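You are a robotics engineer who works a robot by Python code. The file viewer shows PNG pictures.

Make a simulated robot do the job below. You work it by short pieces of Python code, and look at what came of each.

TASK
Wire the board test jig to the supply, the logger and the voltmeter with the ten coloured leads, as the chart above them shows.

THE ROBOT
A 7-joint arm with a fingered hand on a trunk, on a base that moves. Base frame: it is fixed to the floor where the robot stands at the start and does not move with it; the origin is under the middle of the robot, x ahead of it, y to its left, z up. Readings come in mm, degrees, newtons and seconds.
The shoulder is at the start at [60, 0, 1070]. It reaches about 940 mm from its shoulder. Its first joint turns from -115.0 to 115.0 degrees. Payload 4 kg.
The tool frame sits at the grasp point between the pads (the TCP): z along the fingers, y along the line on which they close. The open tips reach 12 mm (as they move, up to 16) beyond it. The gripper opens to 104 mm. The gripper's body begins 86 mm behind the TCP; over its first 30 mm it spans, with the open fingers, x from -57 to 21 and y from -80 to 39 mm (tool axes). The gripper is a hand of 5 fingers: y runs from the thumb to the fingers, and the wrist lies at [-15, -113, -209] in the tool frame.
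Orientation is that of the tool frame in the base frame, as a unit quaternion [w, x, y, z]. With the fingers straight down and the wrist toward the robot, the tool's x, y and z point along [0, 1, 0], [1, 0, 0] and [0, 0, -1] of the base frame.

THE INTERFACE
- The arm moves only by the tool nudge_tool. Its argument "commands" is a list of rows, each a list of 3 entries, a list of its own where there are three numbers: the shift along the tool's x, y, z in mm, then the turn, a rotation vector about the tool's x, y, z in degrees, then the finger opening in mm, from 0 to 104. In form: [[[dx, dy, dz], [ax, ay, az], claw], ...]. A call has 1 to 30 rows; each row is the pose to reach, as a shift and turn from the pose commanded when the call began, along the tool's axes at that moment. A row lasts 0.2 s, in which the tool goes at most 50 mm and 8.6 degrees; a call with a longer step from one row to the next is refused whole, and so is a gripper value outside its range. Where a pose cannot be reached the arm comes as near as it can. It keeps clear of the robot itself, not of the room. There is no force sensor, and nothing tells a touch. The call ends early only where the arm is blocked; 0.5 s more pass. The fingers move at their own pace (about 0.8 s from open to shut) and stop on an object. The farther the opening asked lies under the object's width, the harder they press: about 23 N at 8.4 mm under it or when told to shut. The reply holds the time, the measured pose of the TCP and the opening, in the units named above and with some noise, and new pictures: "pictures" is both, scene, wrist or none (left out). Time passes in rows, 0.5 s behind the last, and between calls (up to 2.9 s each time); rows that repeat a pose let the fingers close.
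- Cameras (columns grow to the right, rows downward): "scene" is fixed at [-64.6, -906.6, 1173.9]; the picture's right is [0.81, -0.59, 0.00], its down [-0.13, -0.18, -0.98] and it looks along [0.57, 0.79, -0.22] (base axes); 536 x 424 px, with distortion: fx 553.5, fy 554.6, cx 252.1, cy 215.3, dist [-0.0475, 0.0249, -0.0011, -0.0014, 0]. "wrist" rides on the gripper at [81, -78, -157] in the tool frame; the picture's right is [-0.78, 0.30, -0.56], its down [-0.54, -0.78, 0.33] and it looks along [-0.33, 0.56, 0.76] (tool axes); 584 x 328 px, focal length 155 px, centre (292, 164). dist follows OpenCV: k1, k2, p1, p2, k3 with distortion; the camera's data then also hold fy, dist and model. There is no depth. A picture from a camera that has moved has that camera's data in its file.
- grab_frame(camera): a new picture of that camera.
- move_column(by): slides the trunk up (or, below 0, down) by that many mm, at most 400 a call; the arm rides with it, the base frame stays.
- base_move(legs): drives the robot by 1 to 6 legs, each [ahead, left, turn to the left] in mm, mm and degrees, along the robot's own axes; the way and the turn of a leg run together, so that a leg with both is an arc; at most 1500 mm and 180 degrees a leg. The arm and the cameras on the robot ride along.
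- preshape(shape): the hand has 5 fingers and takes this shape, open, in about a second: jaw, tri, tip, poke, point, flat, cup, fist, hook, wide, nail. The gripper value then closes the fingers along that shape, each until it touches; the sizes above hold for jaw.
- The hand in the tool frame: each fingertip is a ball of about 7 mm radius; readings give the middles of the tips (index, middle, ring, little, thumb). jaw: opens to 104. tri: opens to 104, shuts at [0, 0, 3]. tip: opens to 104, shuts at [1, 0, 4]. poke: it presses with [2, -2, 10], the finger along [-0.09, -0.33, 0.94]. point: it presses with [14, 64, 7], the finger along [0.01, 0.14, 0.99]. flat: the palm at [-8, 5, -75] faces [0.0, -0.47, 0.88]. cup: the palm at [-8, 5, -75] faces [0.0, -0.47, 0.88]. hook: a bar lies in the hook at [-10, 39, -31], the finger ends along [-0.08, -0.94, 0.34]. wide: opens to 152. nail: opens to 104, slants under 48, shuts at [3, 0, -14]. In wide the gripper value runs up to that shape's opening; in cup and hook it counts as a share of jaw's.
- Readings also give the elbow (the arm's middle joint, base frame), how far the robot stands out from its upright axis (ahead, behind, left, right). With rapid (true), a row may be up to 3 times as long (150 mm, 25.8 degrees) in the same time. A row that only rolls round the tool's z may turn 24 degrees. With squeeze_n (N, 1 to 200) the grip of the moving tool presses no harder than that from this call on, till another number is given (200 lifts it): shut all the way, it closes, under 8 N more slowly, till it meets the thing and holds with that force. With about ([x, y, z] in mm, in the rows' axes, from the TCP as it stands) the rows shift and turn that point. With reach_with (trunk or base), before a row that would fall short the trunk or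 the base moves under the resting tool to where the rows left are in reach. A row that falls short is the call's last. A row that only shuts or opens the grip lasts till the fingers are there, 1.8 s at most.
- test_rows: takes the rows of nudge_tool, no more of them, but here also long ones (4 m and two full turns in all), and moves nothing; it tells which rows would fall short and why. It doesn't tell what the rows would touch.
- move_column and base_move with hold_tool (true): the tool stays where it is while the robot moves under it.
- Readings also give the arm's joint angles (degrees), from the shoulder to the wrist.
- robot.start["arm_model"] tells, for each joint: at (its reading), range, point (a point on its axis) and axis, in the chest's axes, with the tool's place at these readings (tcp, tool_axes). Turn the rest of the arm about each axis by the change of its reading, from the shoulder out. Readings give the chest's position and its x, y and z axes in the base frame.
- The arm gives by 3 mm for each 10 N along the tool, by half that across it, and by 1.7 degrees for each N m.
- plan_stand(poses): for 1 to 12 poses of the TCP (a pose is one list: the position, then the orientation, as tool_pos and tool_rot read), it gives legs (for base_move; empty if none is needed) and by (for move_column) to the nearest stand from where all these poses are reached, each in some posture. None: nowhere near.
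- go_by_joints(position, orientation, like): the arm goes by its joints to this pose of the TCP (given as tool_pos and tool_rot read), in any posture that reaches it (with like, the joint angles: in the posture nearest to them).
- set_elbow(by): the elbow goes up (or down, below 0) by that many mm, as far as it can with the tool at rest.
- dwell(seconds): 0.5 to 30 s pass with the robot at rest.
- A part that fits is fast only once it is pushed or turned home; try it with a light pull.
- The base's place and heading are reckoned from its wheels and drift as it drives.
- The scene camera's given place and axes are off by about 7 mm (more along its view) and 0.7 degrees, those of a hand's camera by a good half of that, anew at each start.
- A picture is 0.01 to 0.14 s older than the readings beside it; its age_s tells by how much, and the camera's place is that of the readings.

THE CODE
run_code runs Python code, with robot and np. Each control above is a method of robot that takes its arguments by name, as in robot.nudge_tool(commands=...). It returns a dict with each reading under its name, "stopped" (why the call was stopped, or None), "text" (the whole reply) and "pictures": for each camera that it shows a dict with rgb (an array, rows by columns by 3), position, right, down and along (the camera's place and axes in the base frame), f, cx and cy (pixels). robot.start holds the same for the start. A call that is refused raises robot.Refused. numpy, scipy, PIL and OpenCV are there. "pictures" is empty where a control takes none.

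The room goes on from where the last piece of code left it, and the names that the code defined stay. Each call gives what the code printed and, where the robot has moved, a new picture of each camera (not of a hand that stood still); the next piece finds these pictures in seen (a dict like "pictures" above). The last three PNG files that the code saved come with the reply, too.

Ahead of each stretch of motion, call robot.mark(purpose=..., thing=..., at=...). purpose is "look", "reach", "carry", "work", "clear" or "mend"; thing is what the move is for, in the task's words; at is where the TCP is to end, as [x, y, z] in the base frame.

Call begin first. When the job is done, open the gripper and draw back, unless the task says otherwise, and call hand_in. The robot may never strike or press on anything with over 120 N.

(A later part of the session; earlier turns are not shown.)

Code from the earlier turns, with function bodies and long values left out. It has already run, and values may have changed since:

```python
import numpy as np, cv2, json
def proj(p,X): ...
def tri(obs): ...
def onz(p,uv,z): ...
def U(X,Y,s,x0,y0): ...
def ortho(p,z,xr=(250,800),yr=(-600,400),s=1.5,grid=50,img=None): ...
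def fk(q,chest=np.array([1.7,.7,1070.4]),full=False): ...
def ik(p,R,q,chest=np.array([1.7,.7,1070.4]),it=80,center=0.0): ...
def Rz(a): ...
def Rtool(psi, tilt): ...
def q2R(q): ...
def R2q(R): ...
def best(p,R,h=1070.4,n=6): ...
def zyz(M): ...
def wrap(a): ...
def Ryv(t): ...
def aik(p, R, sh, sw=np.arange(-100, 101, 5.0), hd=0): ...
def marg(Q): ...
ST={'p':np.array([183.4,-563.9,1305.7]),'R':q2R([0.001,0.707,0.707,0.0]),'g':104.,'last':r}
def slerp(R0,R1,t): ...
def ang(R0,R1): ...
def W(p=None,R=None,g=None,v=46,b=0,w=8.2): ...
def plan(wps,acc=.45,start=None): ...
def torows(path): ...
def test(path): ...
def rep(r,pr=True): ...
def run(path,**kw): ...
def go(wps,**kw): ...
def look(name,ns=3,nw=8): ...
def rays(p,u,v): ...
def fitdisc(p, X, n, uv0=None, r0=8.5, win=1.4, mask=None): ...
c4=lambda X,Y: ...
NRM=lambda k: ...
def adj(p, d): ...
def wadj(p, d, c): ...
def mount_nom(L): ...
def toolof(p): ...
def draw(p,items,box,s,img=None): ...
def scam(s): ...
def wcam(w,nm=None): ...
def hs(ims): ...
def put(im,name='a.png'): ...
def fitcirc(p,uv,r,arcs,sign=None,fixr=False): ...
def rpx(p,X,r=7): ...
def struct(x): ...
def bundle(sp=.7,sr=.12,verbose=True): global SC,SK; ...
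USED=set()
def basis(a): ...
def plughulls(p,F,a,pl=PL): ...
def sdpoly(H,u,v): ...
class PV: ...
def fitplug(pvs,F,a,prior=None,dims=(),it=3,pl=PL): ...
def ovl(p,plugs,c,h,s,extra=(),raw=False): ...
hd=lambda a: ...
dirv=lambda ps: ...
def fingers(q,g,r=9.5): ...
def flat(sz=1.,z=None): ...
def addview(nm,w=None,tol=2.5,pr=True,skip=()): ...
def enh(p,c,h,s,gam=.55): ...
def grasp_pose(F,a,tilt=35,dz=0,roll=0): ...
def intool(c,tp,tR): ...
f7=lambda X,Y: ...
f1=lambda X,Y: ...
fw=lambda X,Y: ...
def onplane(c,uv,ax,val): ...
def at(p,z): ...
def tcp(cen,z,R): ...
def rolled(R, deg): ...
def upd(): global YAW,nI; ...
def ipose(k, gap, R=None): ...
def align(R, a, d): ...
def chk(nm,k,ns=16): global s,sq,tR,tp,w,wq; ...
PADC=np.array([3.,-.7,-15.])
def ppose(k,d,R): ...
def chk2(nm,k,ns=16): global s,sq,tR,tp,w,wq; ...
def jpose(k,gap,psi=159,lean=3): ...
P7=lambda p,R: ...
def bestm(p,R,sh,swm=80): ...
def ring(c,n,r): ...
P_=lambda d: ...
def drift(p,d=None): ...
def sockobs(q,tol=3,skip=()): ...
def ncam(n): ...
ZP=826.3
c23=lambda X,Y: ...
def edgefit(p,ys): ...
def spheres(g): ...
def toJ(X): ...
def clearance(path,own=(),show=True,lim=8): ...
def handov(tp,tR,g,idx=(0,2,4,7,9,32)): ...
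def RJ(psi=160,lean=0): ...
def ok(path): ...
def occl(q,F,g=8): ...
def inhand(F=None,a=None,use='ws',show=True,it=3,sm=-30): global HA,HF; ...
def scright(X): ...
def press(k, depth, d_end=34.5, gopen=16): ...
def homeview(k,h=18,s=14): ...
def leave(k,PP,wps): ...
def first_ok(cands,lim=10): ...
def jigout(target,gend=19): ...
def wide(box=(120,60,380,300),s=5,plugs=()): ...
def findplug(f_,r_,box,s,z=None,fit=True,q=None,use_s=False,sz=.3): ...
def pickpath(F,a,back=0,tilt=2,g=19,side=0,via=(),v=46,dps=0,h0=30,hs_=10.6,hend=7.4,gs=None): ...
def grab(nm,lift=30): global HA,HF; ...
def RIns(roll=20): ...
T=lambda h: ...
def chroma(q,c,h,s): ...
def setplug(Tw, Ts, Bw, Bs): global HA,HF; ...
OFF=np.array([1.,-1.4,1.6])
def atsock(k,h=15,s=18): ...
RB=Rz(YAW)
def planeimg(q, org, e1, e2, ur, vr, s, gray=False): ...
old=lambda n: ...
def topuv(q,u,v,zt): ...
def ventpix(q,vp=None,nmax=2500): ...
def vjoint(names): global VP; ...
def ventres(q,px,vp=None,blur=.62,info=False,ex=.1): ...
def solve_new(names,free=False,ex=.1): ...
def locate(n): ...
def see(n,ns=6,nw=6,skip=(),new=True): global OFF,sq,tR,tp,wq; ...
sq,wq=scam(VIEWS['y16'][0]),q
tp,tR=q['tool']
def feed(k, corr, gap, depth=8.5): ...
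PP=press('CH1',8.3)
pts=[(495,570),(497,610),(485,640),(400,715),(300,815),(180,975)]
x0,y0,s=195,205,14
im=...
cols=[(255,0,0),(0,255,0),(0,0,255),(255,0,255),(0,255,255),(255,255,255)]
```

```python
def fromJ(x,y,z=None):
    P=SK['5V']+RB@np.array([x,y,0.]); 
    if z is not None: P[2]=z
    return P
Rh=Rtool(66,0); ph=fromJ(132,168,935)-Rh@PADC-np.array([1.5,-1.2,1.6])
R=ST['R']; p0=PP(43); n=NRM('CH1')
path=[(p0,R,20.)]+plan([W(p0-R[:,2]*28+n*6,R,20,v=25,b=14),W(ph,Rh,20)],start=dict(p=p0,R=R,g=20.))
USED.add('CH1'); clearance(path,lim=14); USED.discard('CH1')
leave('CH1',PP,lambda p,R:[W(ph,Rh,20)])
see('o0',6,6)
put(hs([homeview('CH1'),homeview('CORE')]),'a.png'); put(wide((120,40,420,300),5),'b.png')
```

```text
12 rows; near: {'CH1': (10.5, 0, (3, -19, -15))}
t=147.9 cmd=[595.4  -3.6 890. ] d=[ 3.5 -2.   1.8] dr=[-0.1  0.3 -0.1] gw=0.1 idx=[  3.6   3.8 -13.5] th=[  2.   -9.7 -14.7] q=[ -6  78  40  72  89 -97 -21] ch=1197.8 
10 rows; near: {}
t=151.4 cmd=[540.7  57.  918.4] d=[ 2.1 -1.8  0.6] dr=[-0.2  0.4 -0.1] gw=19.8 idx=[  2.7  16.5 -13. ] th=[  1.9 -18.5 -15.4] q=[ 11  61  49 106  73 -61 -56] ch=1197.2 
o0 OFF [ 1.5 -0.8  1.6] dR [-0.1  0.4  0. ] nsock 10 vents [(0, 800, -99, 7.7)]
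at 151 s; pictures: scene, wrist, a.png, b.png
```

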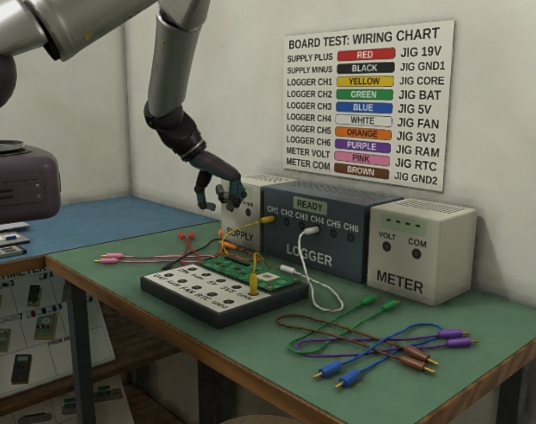

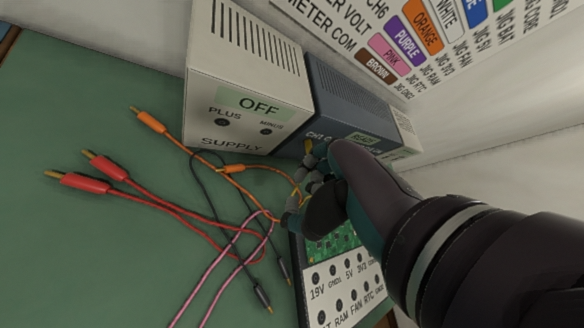

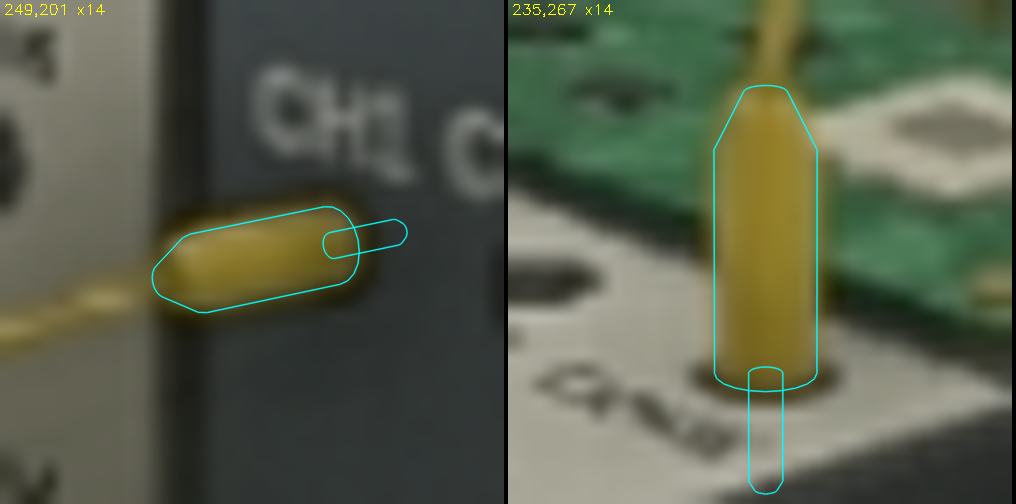

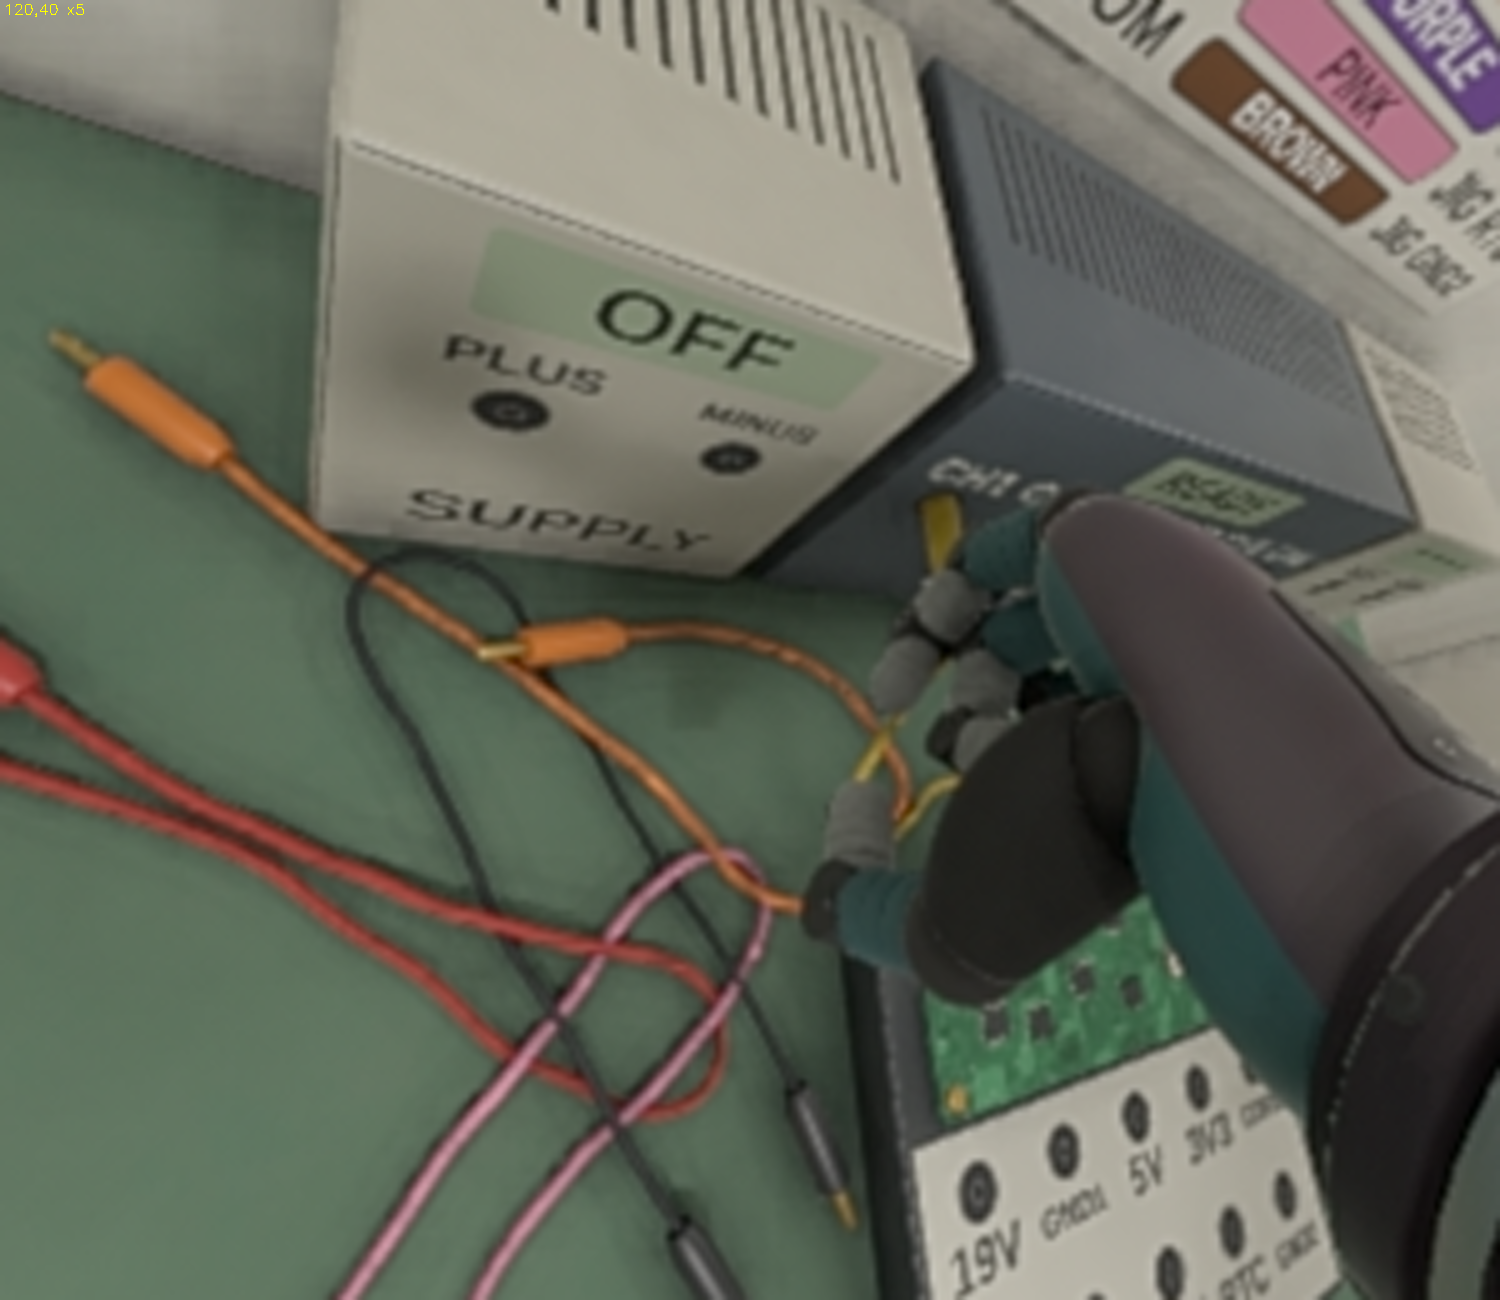

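```python
x0,y0,s=195,205,14
put(cv2.resize((255*(np.clip(sq['rgbf'][y0:y0+70,x0:x0+90],0,255)/255)**.7).astype(np.uint8),None,fx=s,fy=s,interpolation=cv2.INTER_LANCZOS4),'a.png')
F2,a2=findplug((95,372),(225,455),(120,40),5); print(toJ(F2))
put(ortho(wq,ZP-2,(380,720),(-20,360),3,50),'b.png')
```

```text
F [655.25 235.91 826.26] hd 57.8 az -0.003 [6.0]
[261.79 332.79 -19.79]
at 151 s; pictures: a.png, b.png
```

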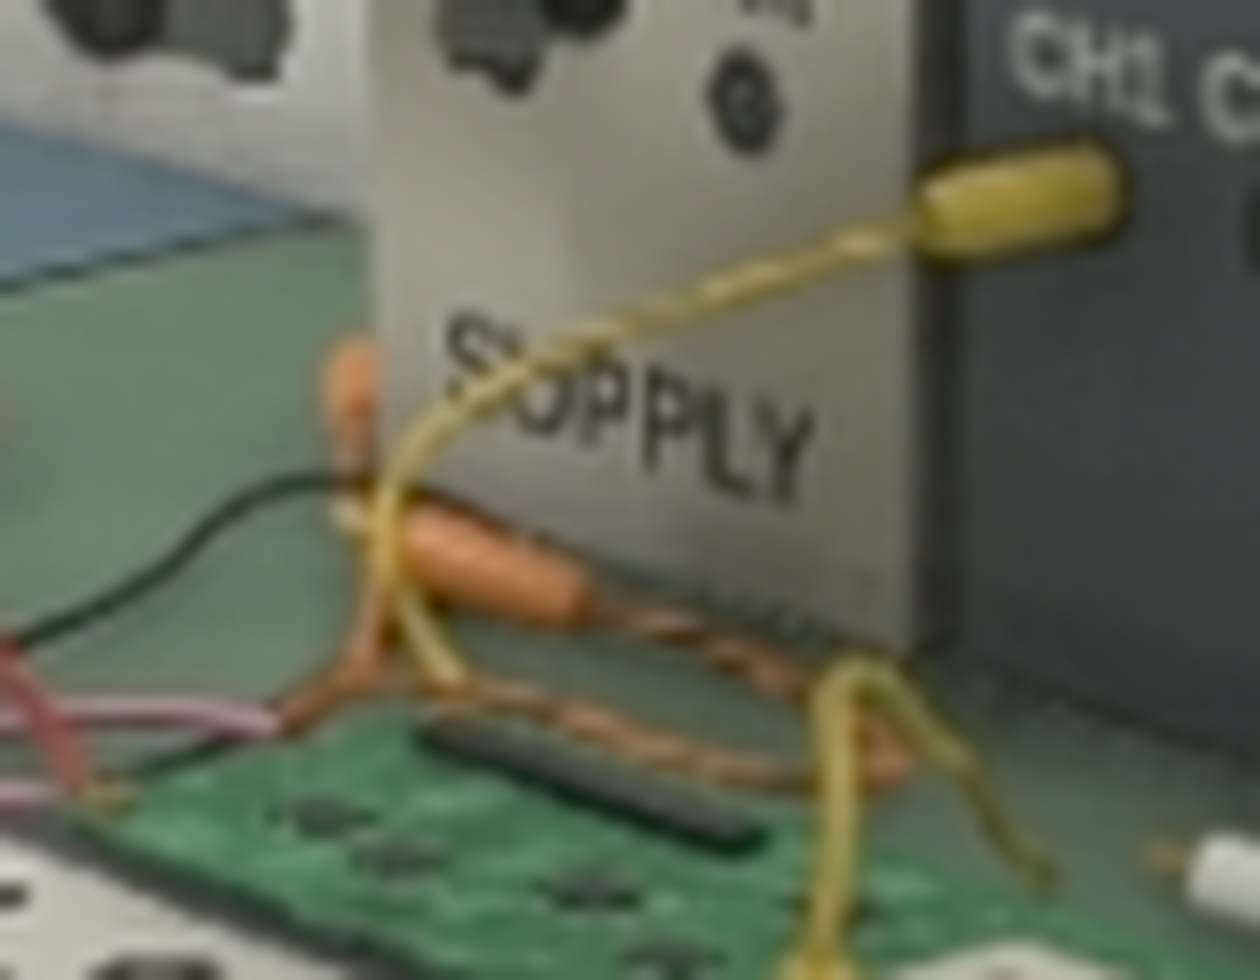

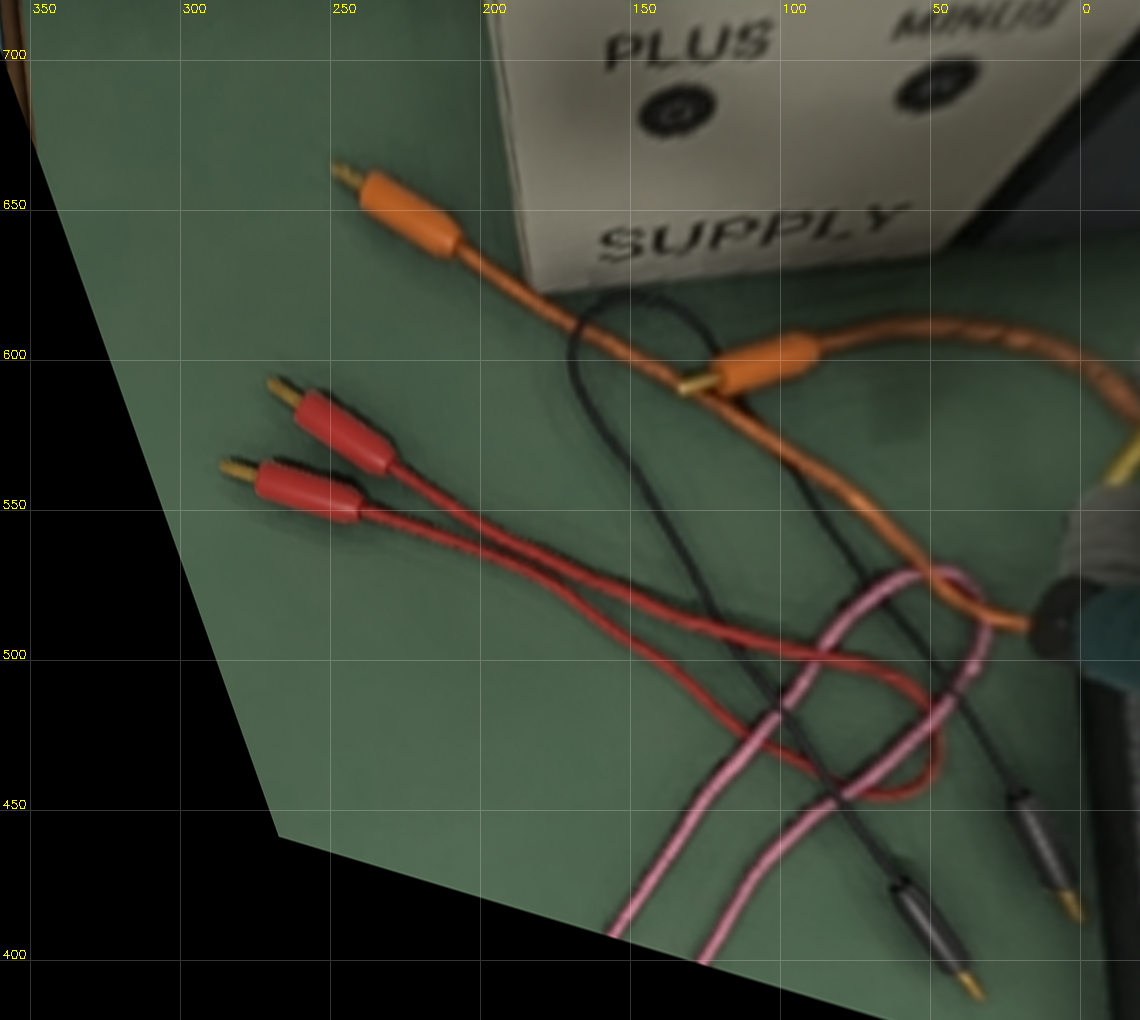

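```python
def epi(pts,wbox,ws,x0,y0,w,h,s=14,zs=range(820,881,10)):
    im=cv2.resize((255*(np.clip(sq['rgbf'][y0:y0+h,x0:x0+w],0,255)/255)**.7).astype(np.uint8),None,fx=s,fy=s,interpolation=cv2.INTER_LANCZOS4)
    cols=[(255,0,0),(0,255,0),(0,0,255),(255,0,255),(0,255,255),(255,255,255),(255,255,0)]
    for px,c in zip(pts,cols):
        u=U(*px,ws,*wbox)
        for z in zs:
            X=onz(wq,u,z); uv=(proj(sq,X)[0]-[x0,y0])*s
            cv2.circle(im,tuple(int(v) for v in uv),3,c,-1)
            if z%20==0: cv2.putText(im,str(z),(int(uv[0])+4,int(uv[1])),0,.4,c,1)
        print(px,[np.round(toJ(onz(wq,u,z)))[:2].tolist() for z in (823,840,860,880)])
    return im
print(toJ(wq['position']))
put(epi([(800,908),(760,898),(715,860),(655,782),(590,730),(880,745),(905,800)],(120,40),5,200,230,70,45,20))
put(wide((230,150,330,250),12),'b.png')
print(tri([(wq,U(480,652,5,120,40)),(sq,U(338,508,14,195,205))]), tri([(wq,U(628,632,5,120,40)),(sq,U(595,605,14,195,205))]))
```

```text
[103.97 279.25 235.8 ]
(800, 908) [[96.0, 130.0], [97.0, 139.0], [97.0, 151.0], [98.0, 162.0]]
(760, 898) [[102.0, 145.0], [102.0, 154.0], [102.0, 164.0], [102.0, 175.0]]
(715, 860) [[116.0, 161.0], [115.0, 169.0], [114.0, 178.0], [113.0, 187.0]]
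(655, 782) [[144.0, 181.0], [141.0, 188.0], [138.0, 195.0], [135.0, 203.0]]
(590, 730) [[162.0, 203.0], [158.0, 208.0], [154.0, 214.0], [149.0, 220.0]]
(880, 745) [[155.0, 83.0], [152.0, 96.0], [148.0, 111.0], [144.0, 126.0]]
(905, 800) [[132.0, 74.0], [130.0, 88.0], [128.0, 104.0], [126.0, 119.0]]
(array([586.65, 134.92, 834.86]), [array([-0.18,  0.24]), array([ 0.18, -0.07])]) (array([604.66,  87.33, 826.43]), [array([-0.04,  0.05]), array([ 0.04, -0.02])])
at 151 s; pictures: a.png, b.png
```

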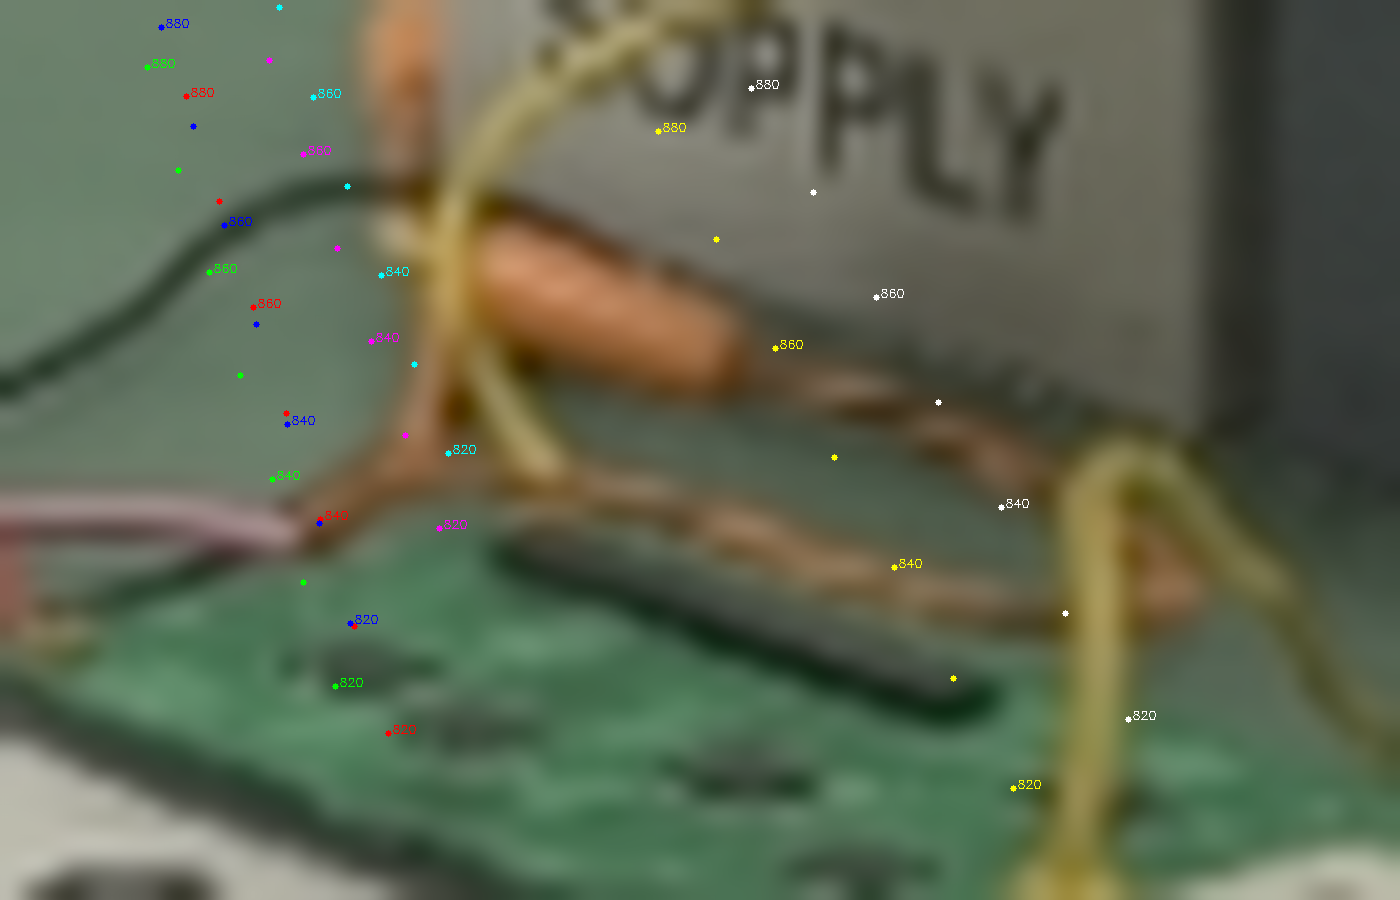

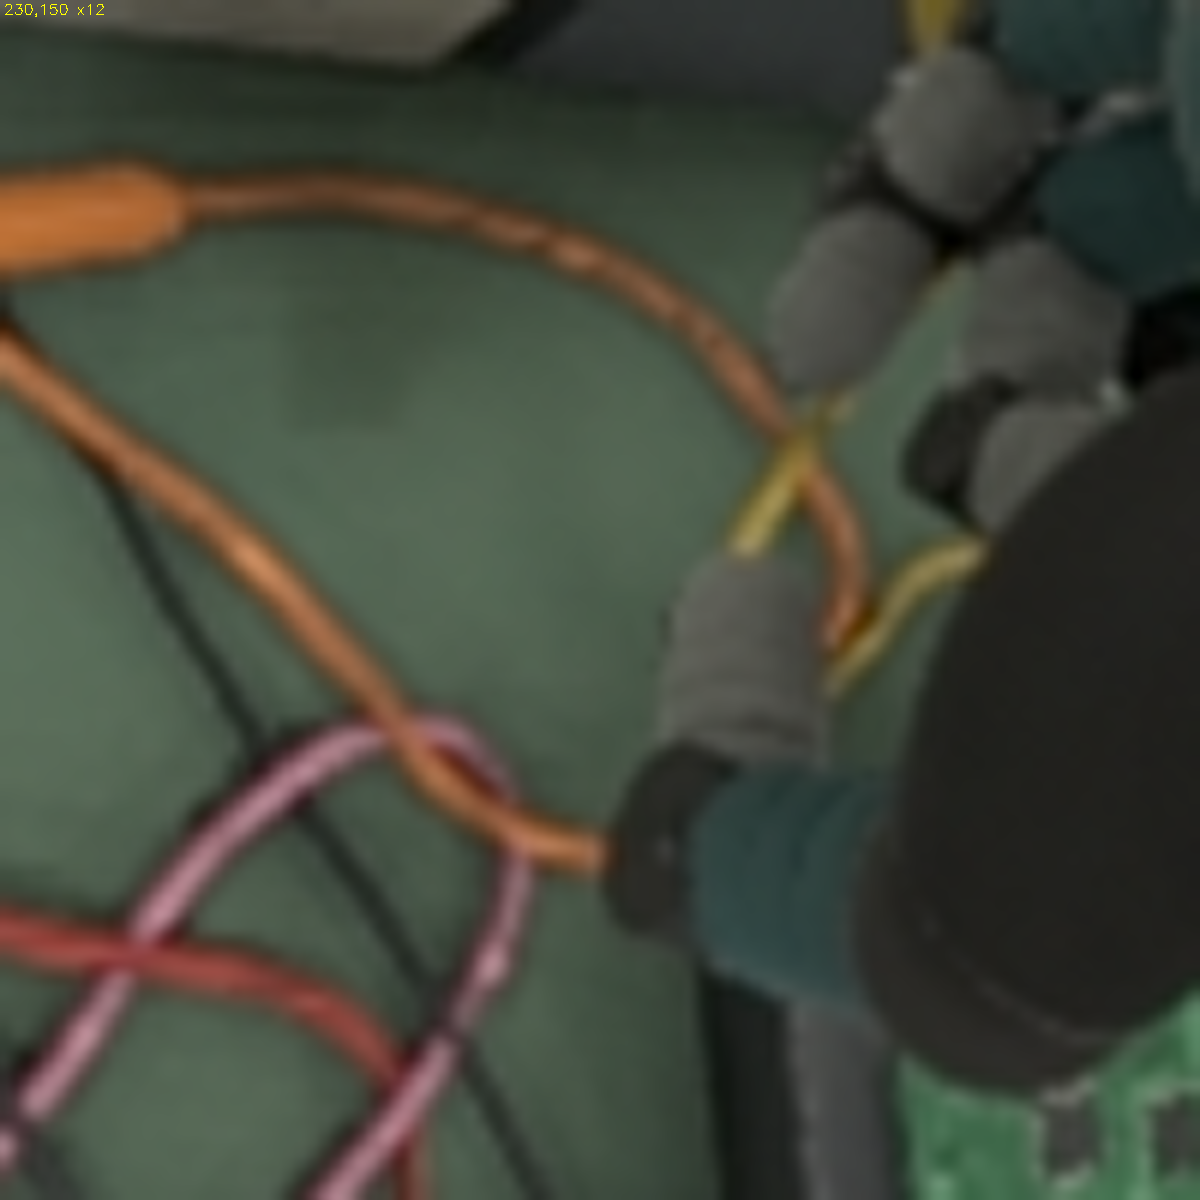

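```python
Q=(onz(wq,U(655,782,5,120,40),828.4)*.7+onz(wq,U(715,860,5,120,40),830.5)*.3); print(Q,toJ(Q))
Rq=rolled(Rtool(YAW+41,0),-8)
T=lambda z:at(Q,z)-Rq@PADC-OFF
path=plan([W(T(865),Rq,14,b=15),W(T(836),Rq,14,v=14,b=2),W(T(829.2),Rq,14,v=4)])
clearance(path,lim=15); ok(path)
robot.mark(purpose='reach',thing='orange lead, by its cord',at=[float(v) for v in path[-1][0]])
run(path,squeeze_n=200)
p=ST['p']
run([(p,Rq,0.),(p,Rq,0.)],squeeze_n=6)
robot.mark(purpose='carry',thing='orange lead, out from under the yellow one',at=[float(v) for v in p+[0,0,35]])
go([W(p+[-4,0,35],None,0,v=12)])
see('o1',3,3)
put(wide((170,90,370,260),7),'a.png'); put(ovl(sq,[],Q+[0,0,20],(50,35),12),'b.png')
```

```text
[544.58  68.92 829.03] [134.82 177.83 -17.02]
8 rows; near: {'bench': (-1.1, 7, (3, 14, -14)), 'jig': (5.7, 7, (-49, 24, -44)), 'board': (13.4, 7, (-49, 24, -44))}
t=153.3 cmd=[540.   68.5 812.6] d=[ 2.2 -2.3  2.1] dr=[-0.1  0.3 -0.3] gw=14.6 idx=[  3.3  16.  -14. ] th=[  1.9 -15.4 -14.3] q=[  5  76  46  92  79 -64 -46] ch=1197.1 
t=155.0 cmd=[540.   68.5 812.6] d=[ 0.9 -0.6  1.2] dr=[ 0.1  0.3 -0.2] gw=0.1 idx=[  5.    2.1 -14.7] th=[  2.7 -12.1 -16.5] q=[  5  76  46  92  79 -64 -46] ch=1197.1 
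t=156.5 cmd=[536.   68.5 847.6] d=[ 2.5 -1.8  1.8] dr=[ 0.1  0.3 -0.2] gw=0.1 idx=[  5.    2.1 -14.7] th=[  3.2 -11.5 -14.8] q=[  7  72  49  95  81 -66 -47] ch=1196.0 
o1 OFF [ 1.3 -0.6  2.4] dR [ 0.   0.3 -0.1] nsock 2 vents []
at 157 s; pictures: scene, wrist, a.png, b.png
```

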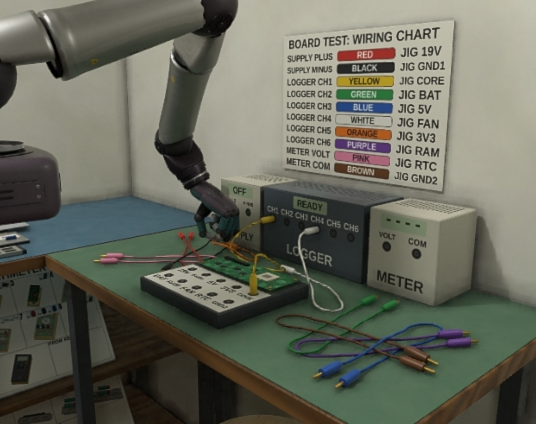

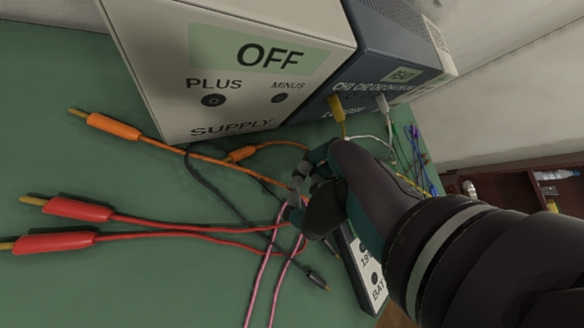

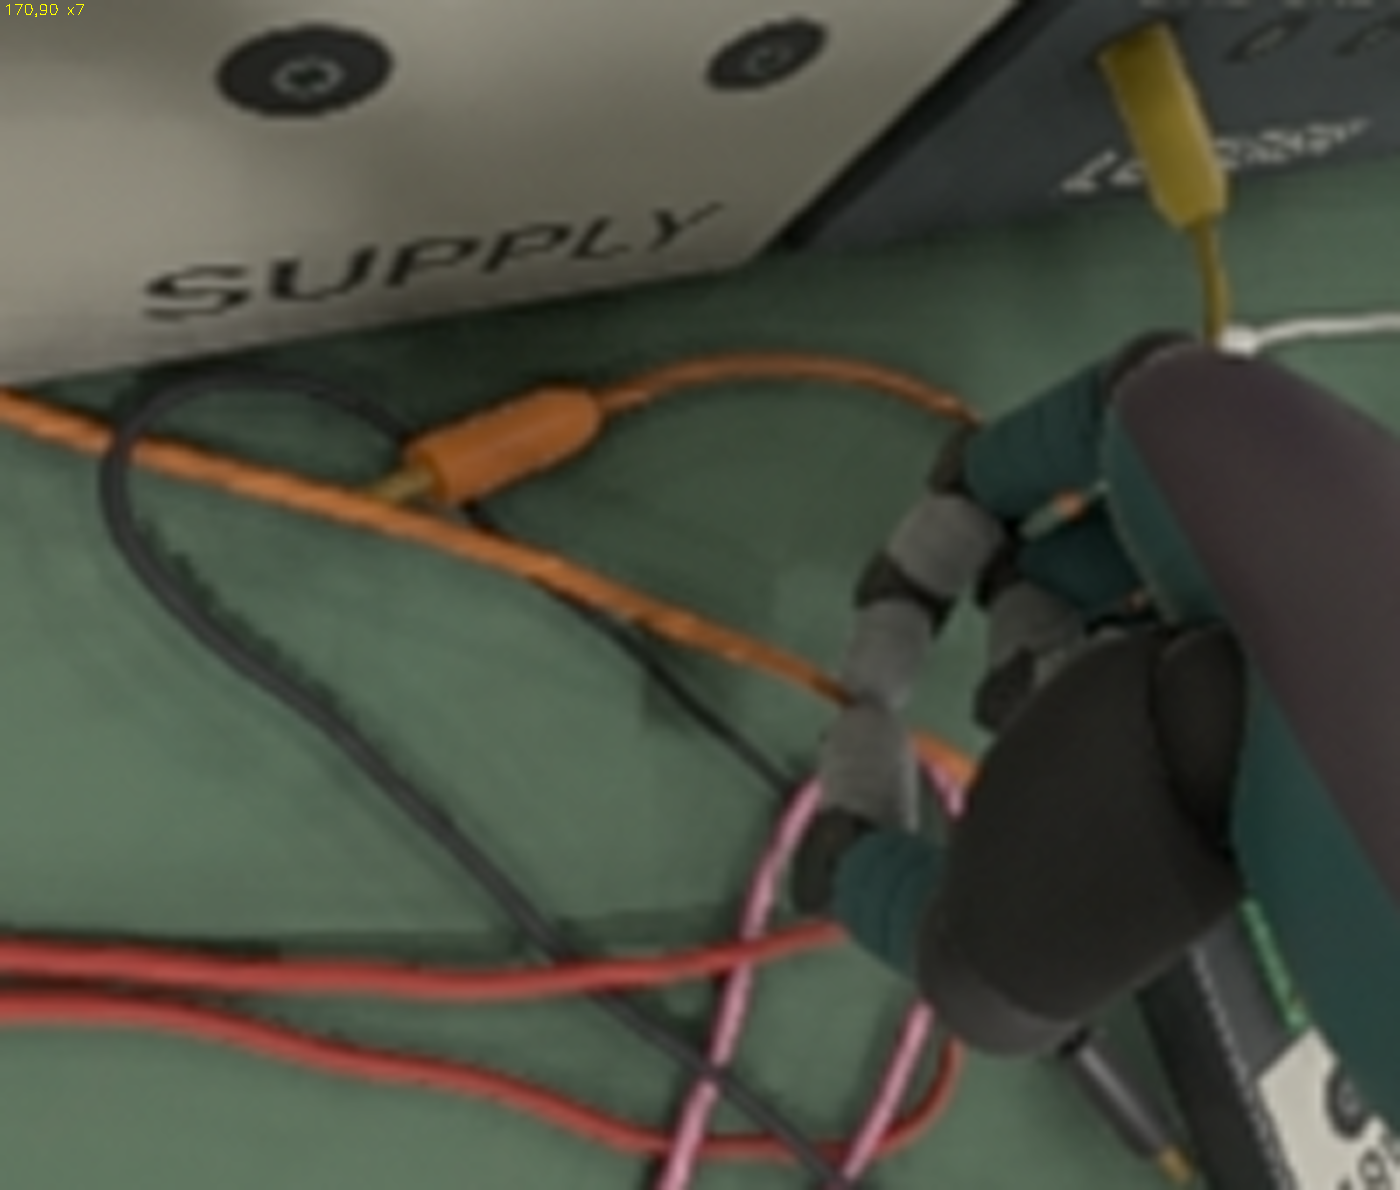

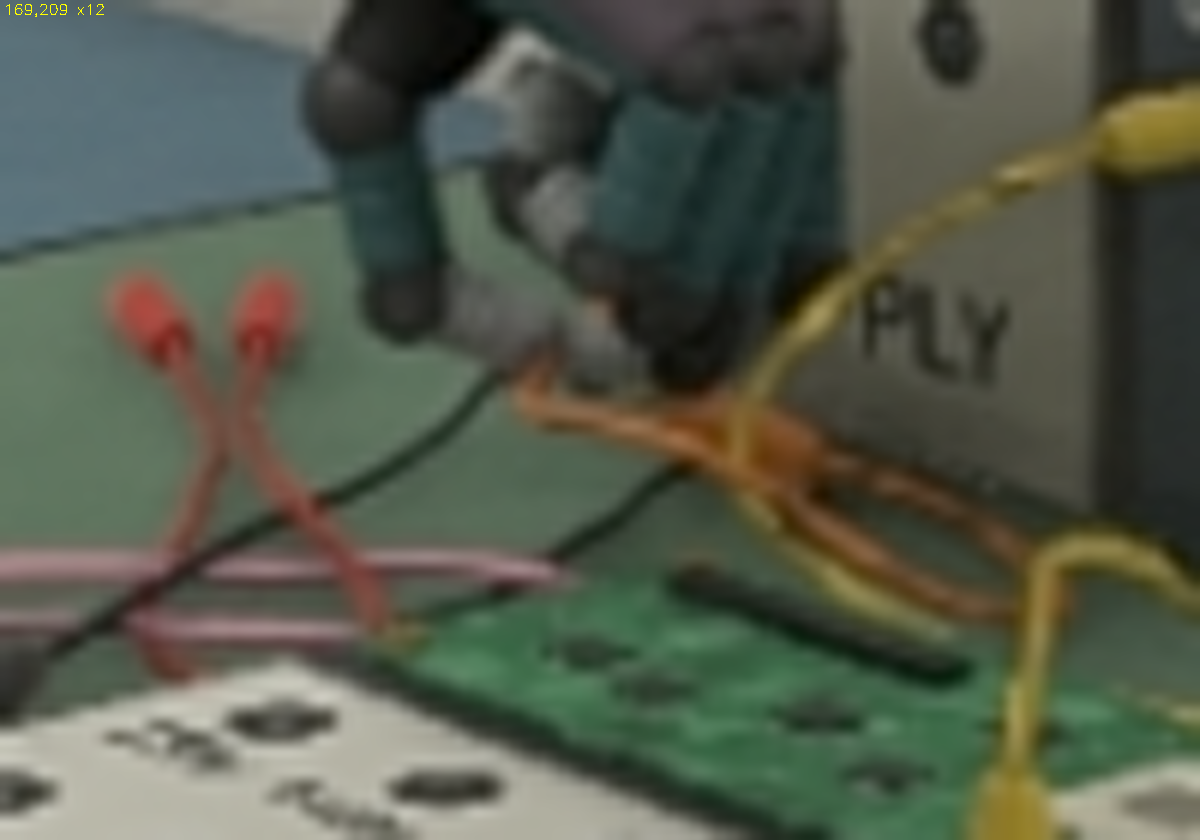

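```python
see('o1',16,4)
I=sq['rgbf'][228:268,208:262]
a=cv2.resize((255*(np.clip(I,0,255)/255)**.7).astype(np.uint8),None,fx=14,fy=14,interpolation=cv2.INTER_LANCZOS4)
Y=I@[.299,.587,.114]; Yn=np.clip((Y-40)/(Y.max()-40),0,1)*255
b=cv2.resize(np.repeat(Yn[...,None],3,2).astype(np.uint8),None,fx=14,fy=14,interpolation=cv2.INTER_LANCZOS4)
put(hs([a,b]))
```

```text
o1 OFF [ 1.3 -0.6  2.4] dR [ 0.   0.3 -0.1] nsock 2 vents []
at 157 s; pictures: a.png
```

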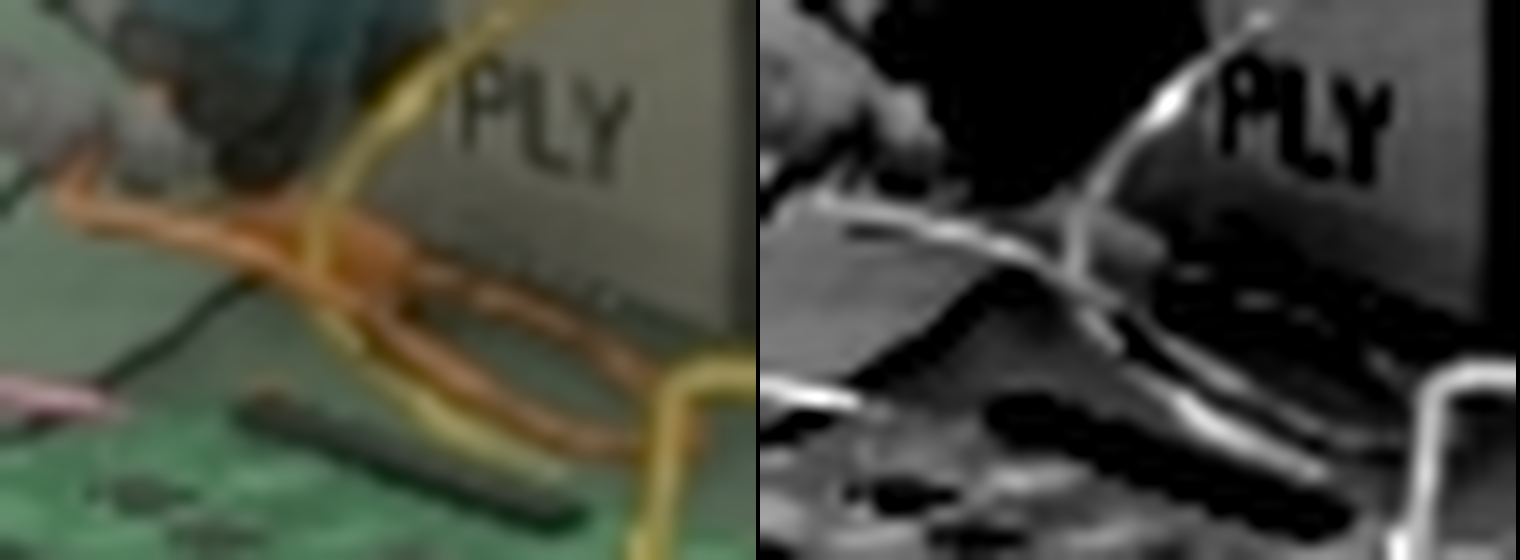

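```python
Pp=lambda x,y,z,R:fromJ(x,y,z)-R@PADC-OFF
cands=[]
for psi,ro in ((115,40),(105,55),(95,70)):
    R2=rolled(Rtool(YAW+psi,0),ro); R1=slerp(ST['R'],R2,.2)
    cands.append(plan([W(Pp(112,160,950,R1),R1,0,v=26,b=40),W(Pp(105,135,1205,R2),R2,0,v=30)]))
path=first_ok(cands)
robot.mark(purpose='carry',thing='orange lead, out from under the yellow one',at=[float(v) for v in path[-1][0]])
run(path,squeeze_n=9)
see('o2',1,1)
put(cv2.resize((255*(np.clip(sq['rgbf'][30:320,100:340],0,255)/255)**.7).astype(np.uint8),None,fx=4.5,fy=4.5,interpolation=cv2.INTER_CUBIC))
```

```text
variant 0 14 rows; near: {}
t=160.9 cmd=[ 528.2   26.5 1191.6] d=[ 2.5 -1.9  0.9] dr=[ 0.1  0.2 -0.2] gw=0.1 idx=[  4.    2.3 -14.1] th=[  3.  -10.2 -14.8] q=[ 70  43  87 130  -5 -23 -41] ch=1197.3 
o2 OFF [ 1.8 -1.6  1. ] dR [ 0.3  0.1 -0.1] nsock 4 vents []
at 162 s; pictures: scene, wrist, a.png
```

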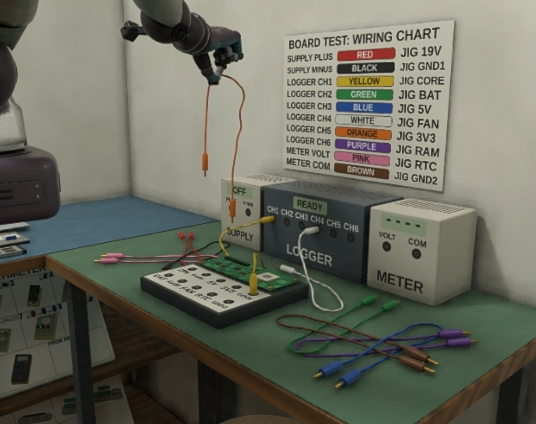

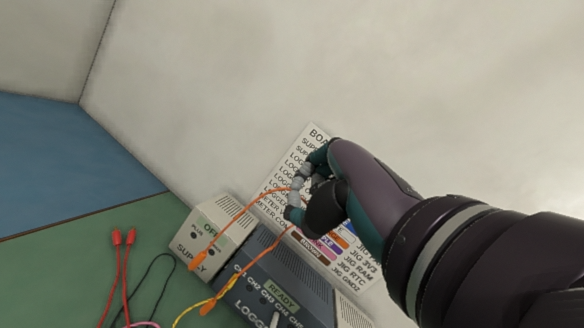

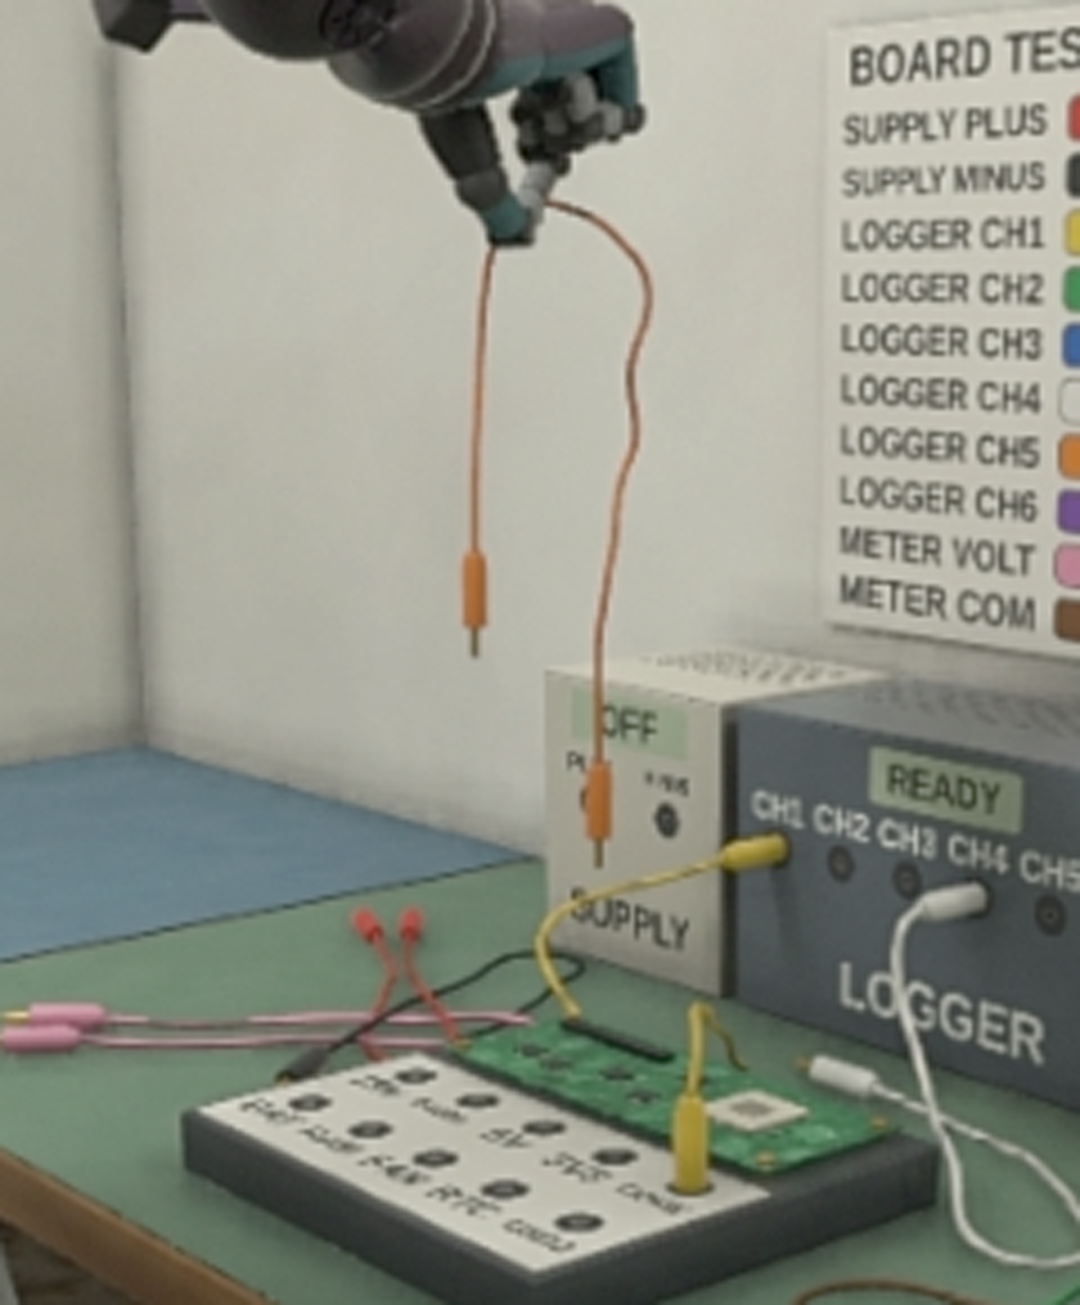

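```python
see('o2',3,3)
put(hs([wide((170,230,250,325),9),cv2.resize((255*(np.clip(sq['rgbf'][135:230,185:250],0,255)/255)**.7).astype(np.uint8),None,fx=9,fy=9,interpolation=cv2.INTER_CUBIC)]))
pad=tp+tR@PADC; print(toJ(pad),pad)
```

```text
o2 OFF [ 1.8 -1.6  1.1] dR [ 0.3  0.1 -0.1] nsock 3 vents []
[105.38 133.95 357.65] [ 519.72   22.29 1203.7 ]
at 162 s; pictures: a.png
```

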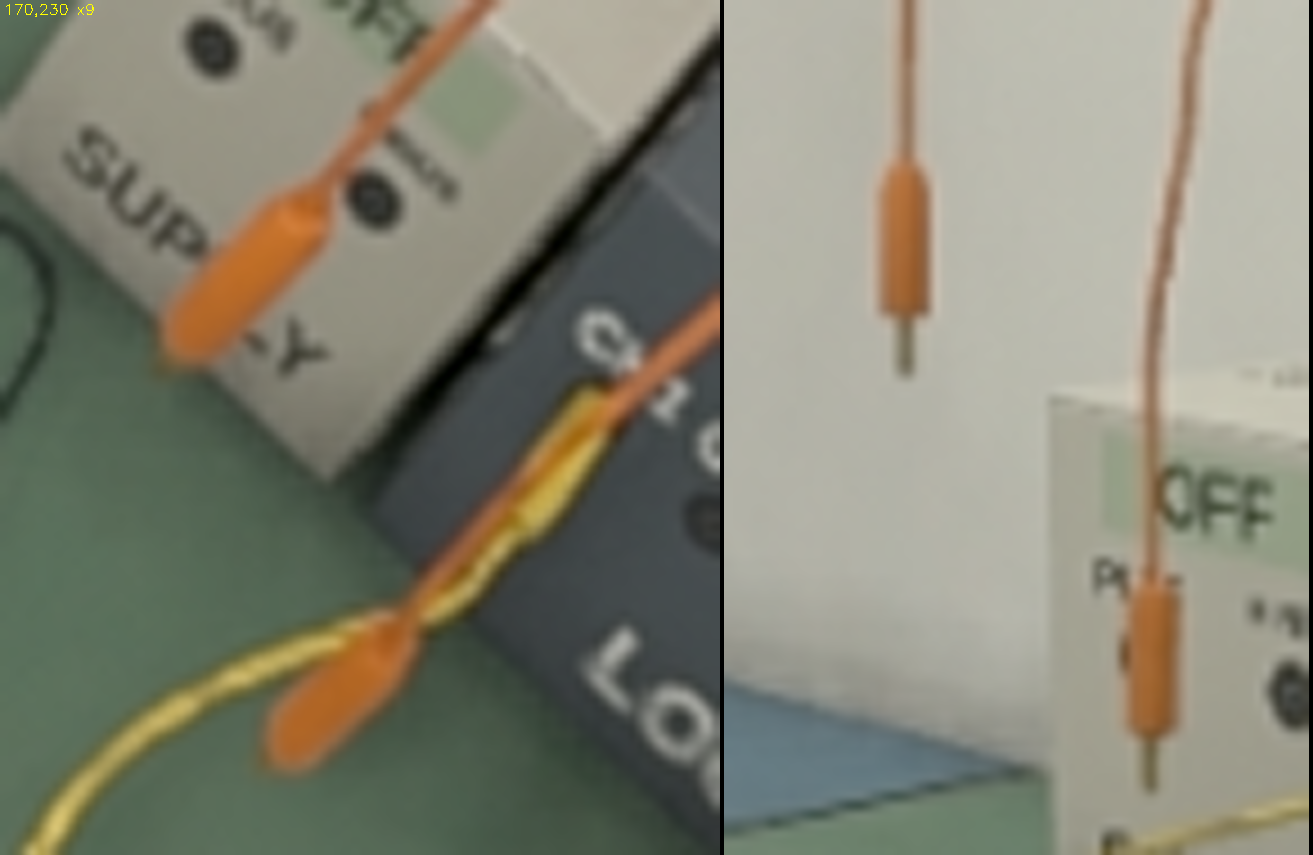

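```python
r2,e2=tri([(wq,U(325,185,9,170,230)),(sq,U(183,155,9,185,135))]); r1,e1=tri([(wq,U(405,620,9,170,230)),(sq,U(428,575,9,185,135))])
print(toJ(r2)-toJ(pad),toJ(r1)-toJ(pad),e1,e2)
Rl=rolled(Rtool(YAW+125,0),25); Rl2=rolled(Rtool(YAW+120,0),8)
path=plan([W(Pp(52,385,1150,Rl),Rl,0,v=30,b=40),W(Pp(30,345,1100,Rl),Rl,0,v=18,b=20),W(Pp(-62,170,868,Rl2),Rl2,0,v=24)])
print(test(path)); clearance(path,lim=20)
```

```text
[  -3.55   41.04 -154.34] [  20.38  -15.54 -244.94] [array([-0.53,  0.32]), array([ 0.34, -0.21])] [array([-0.4 ,  0.17]), array([ 0.21, -0.13])]
every row is in reach
fingertips at the last pose, as now bent (base frame): [[351.0, 45.0, 868.0], [351.0, 28.0, 912.0], [358.0, 13.0, 919.0], [362.0, 2.0, 923.0], [342.0, 37.0, 868.0]]
26 rows; near: {}
at 162 s; pictures: scene, wrist
```

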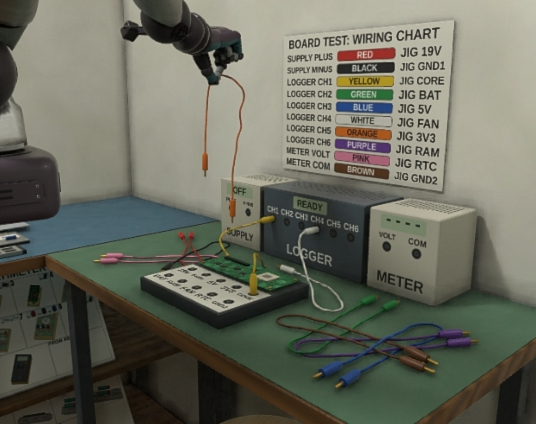

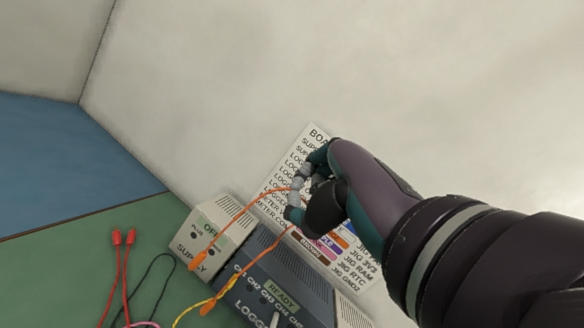

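```python
path=plan([W(Pp(88,400,1140,Rl),Rl,0,v=28,b=30),W(Pp(70,365,1095,Rl),Rl,0,v=16,b=20),W(Pp(-30,180,858,Rl2),Rl2,0,v=24)])
ok(path); clearance(path,lim=15)
robot.mark(purpose='carry',thing='orange lead, laid on the free patch',at=[float(v) for v in path[-1][0]])
run(path)
see('o3',2,2)
put(ortho(sq,ZP,(280,700),(-60,360),2.5),'a.png'); put(wide((40,40,400,328),4),'b.png')
```

```text
28 rows; near: {}
t=168.4 cmd=[382.6  55.2 842.2] d=[ 2.9 -0.7  1.6] dr=[-0.   0.2 -0.1] gw=0.1 idx=[  4.    2.3 -14.1] th=[  3.  -10.2 -14.8] q=[ 23  70  34 134  -4 -49 -51] ch=1196.4 
o3 OFF [ 0.8 -0.9  2.6] dR [ 0.1  0.4 -0.1] nsock 7 vents []
at 169 s; pictures: scene, wrist, a.png, b.png
```

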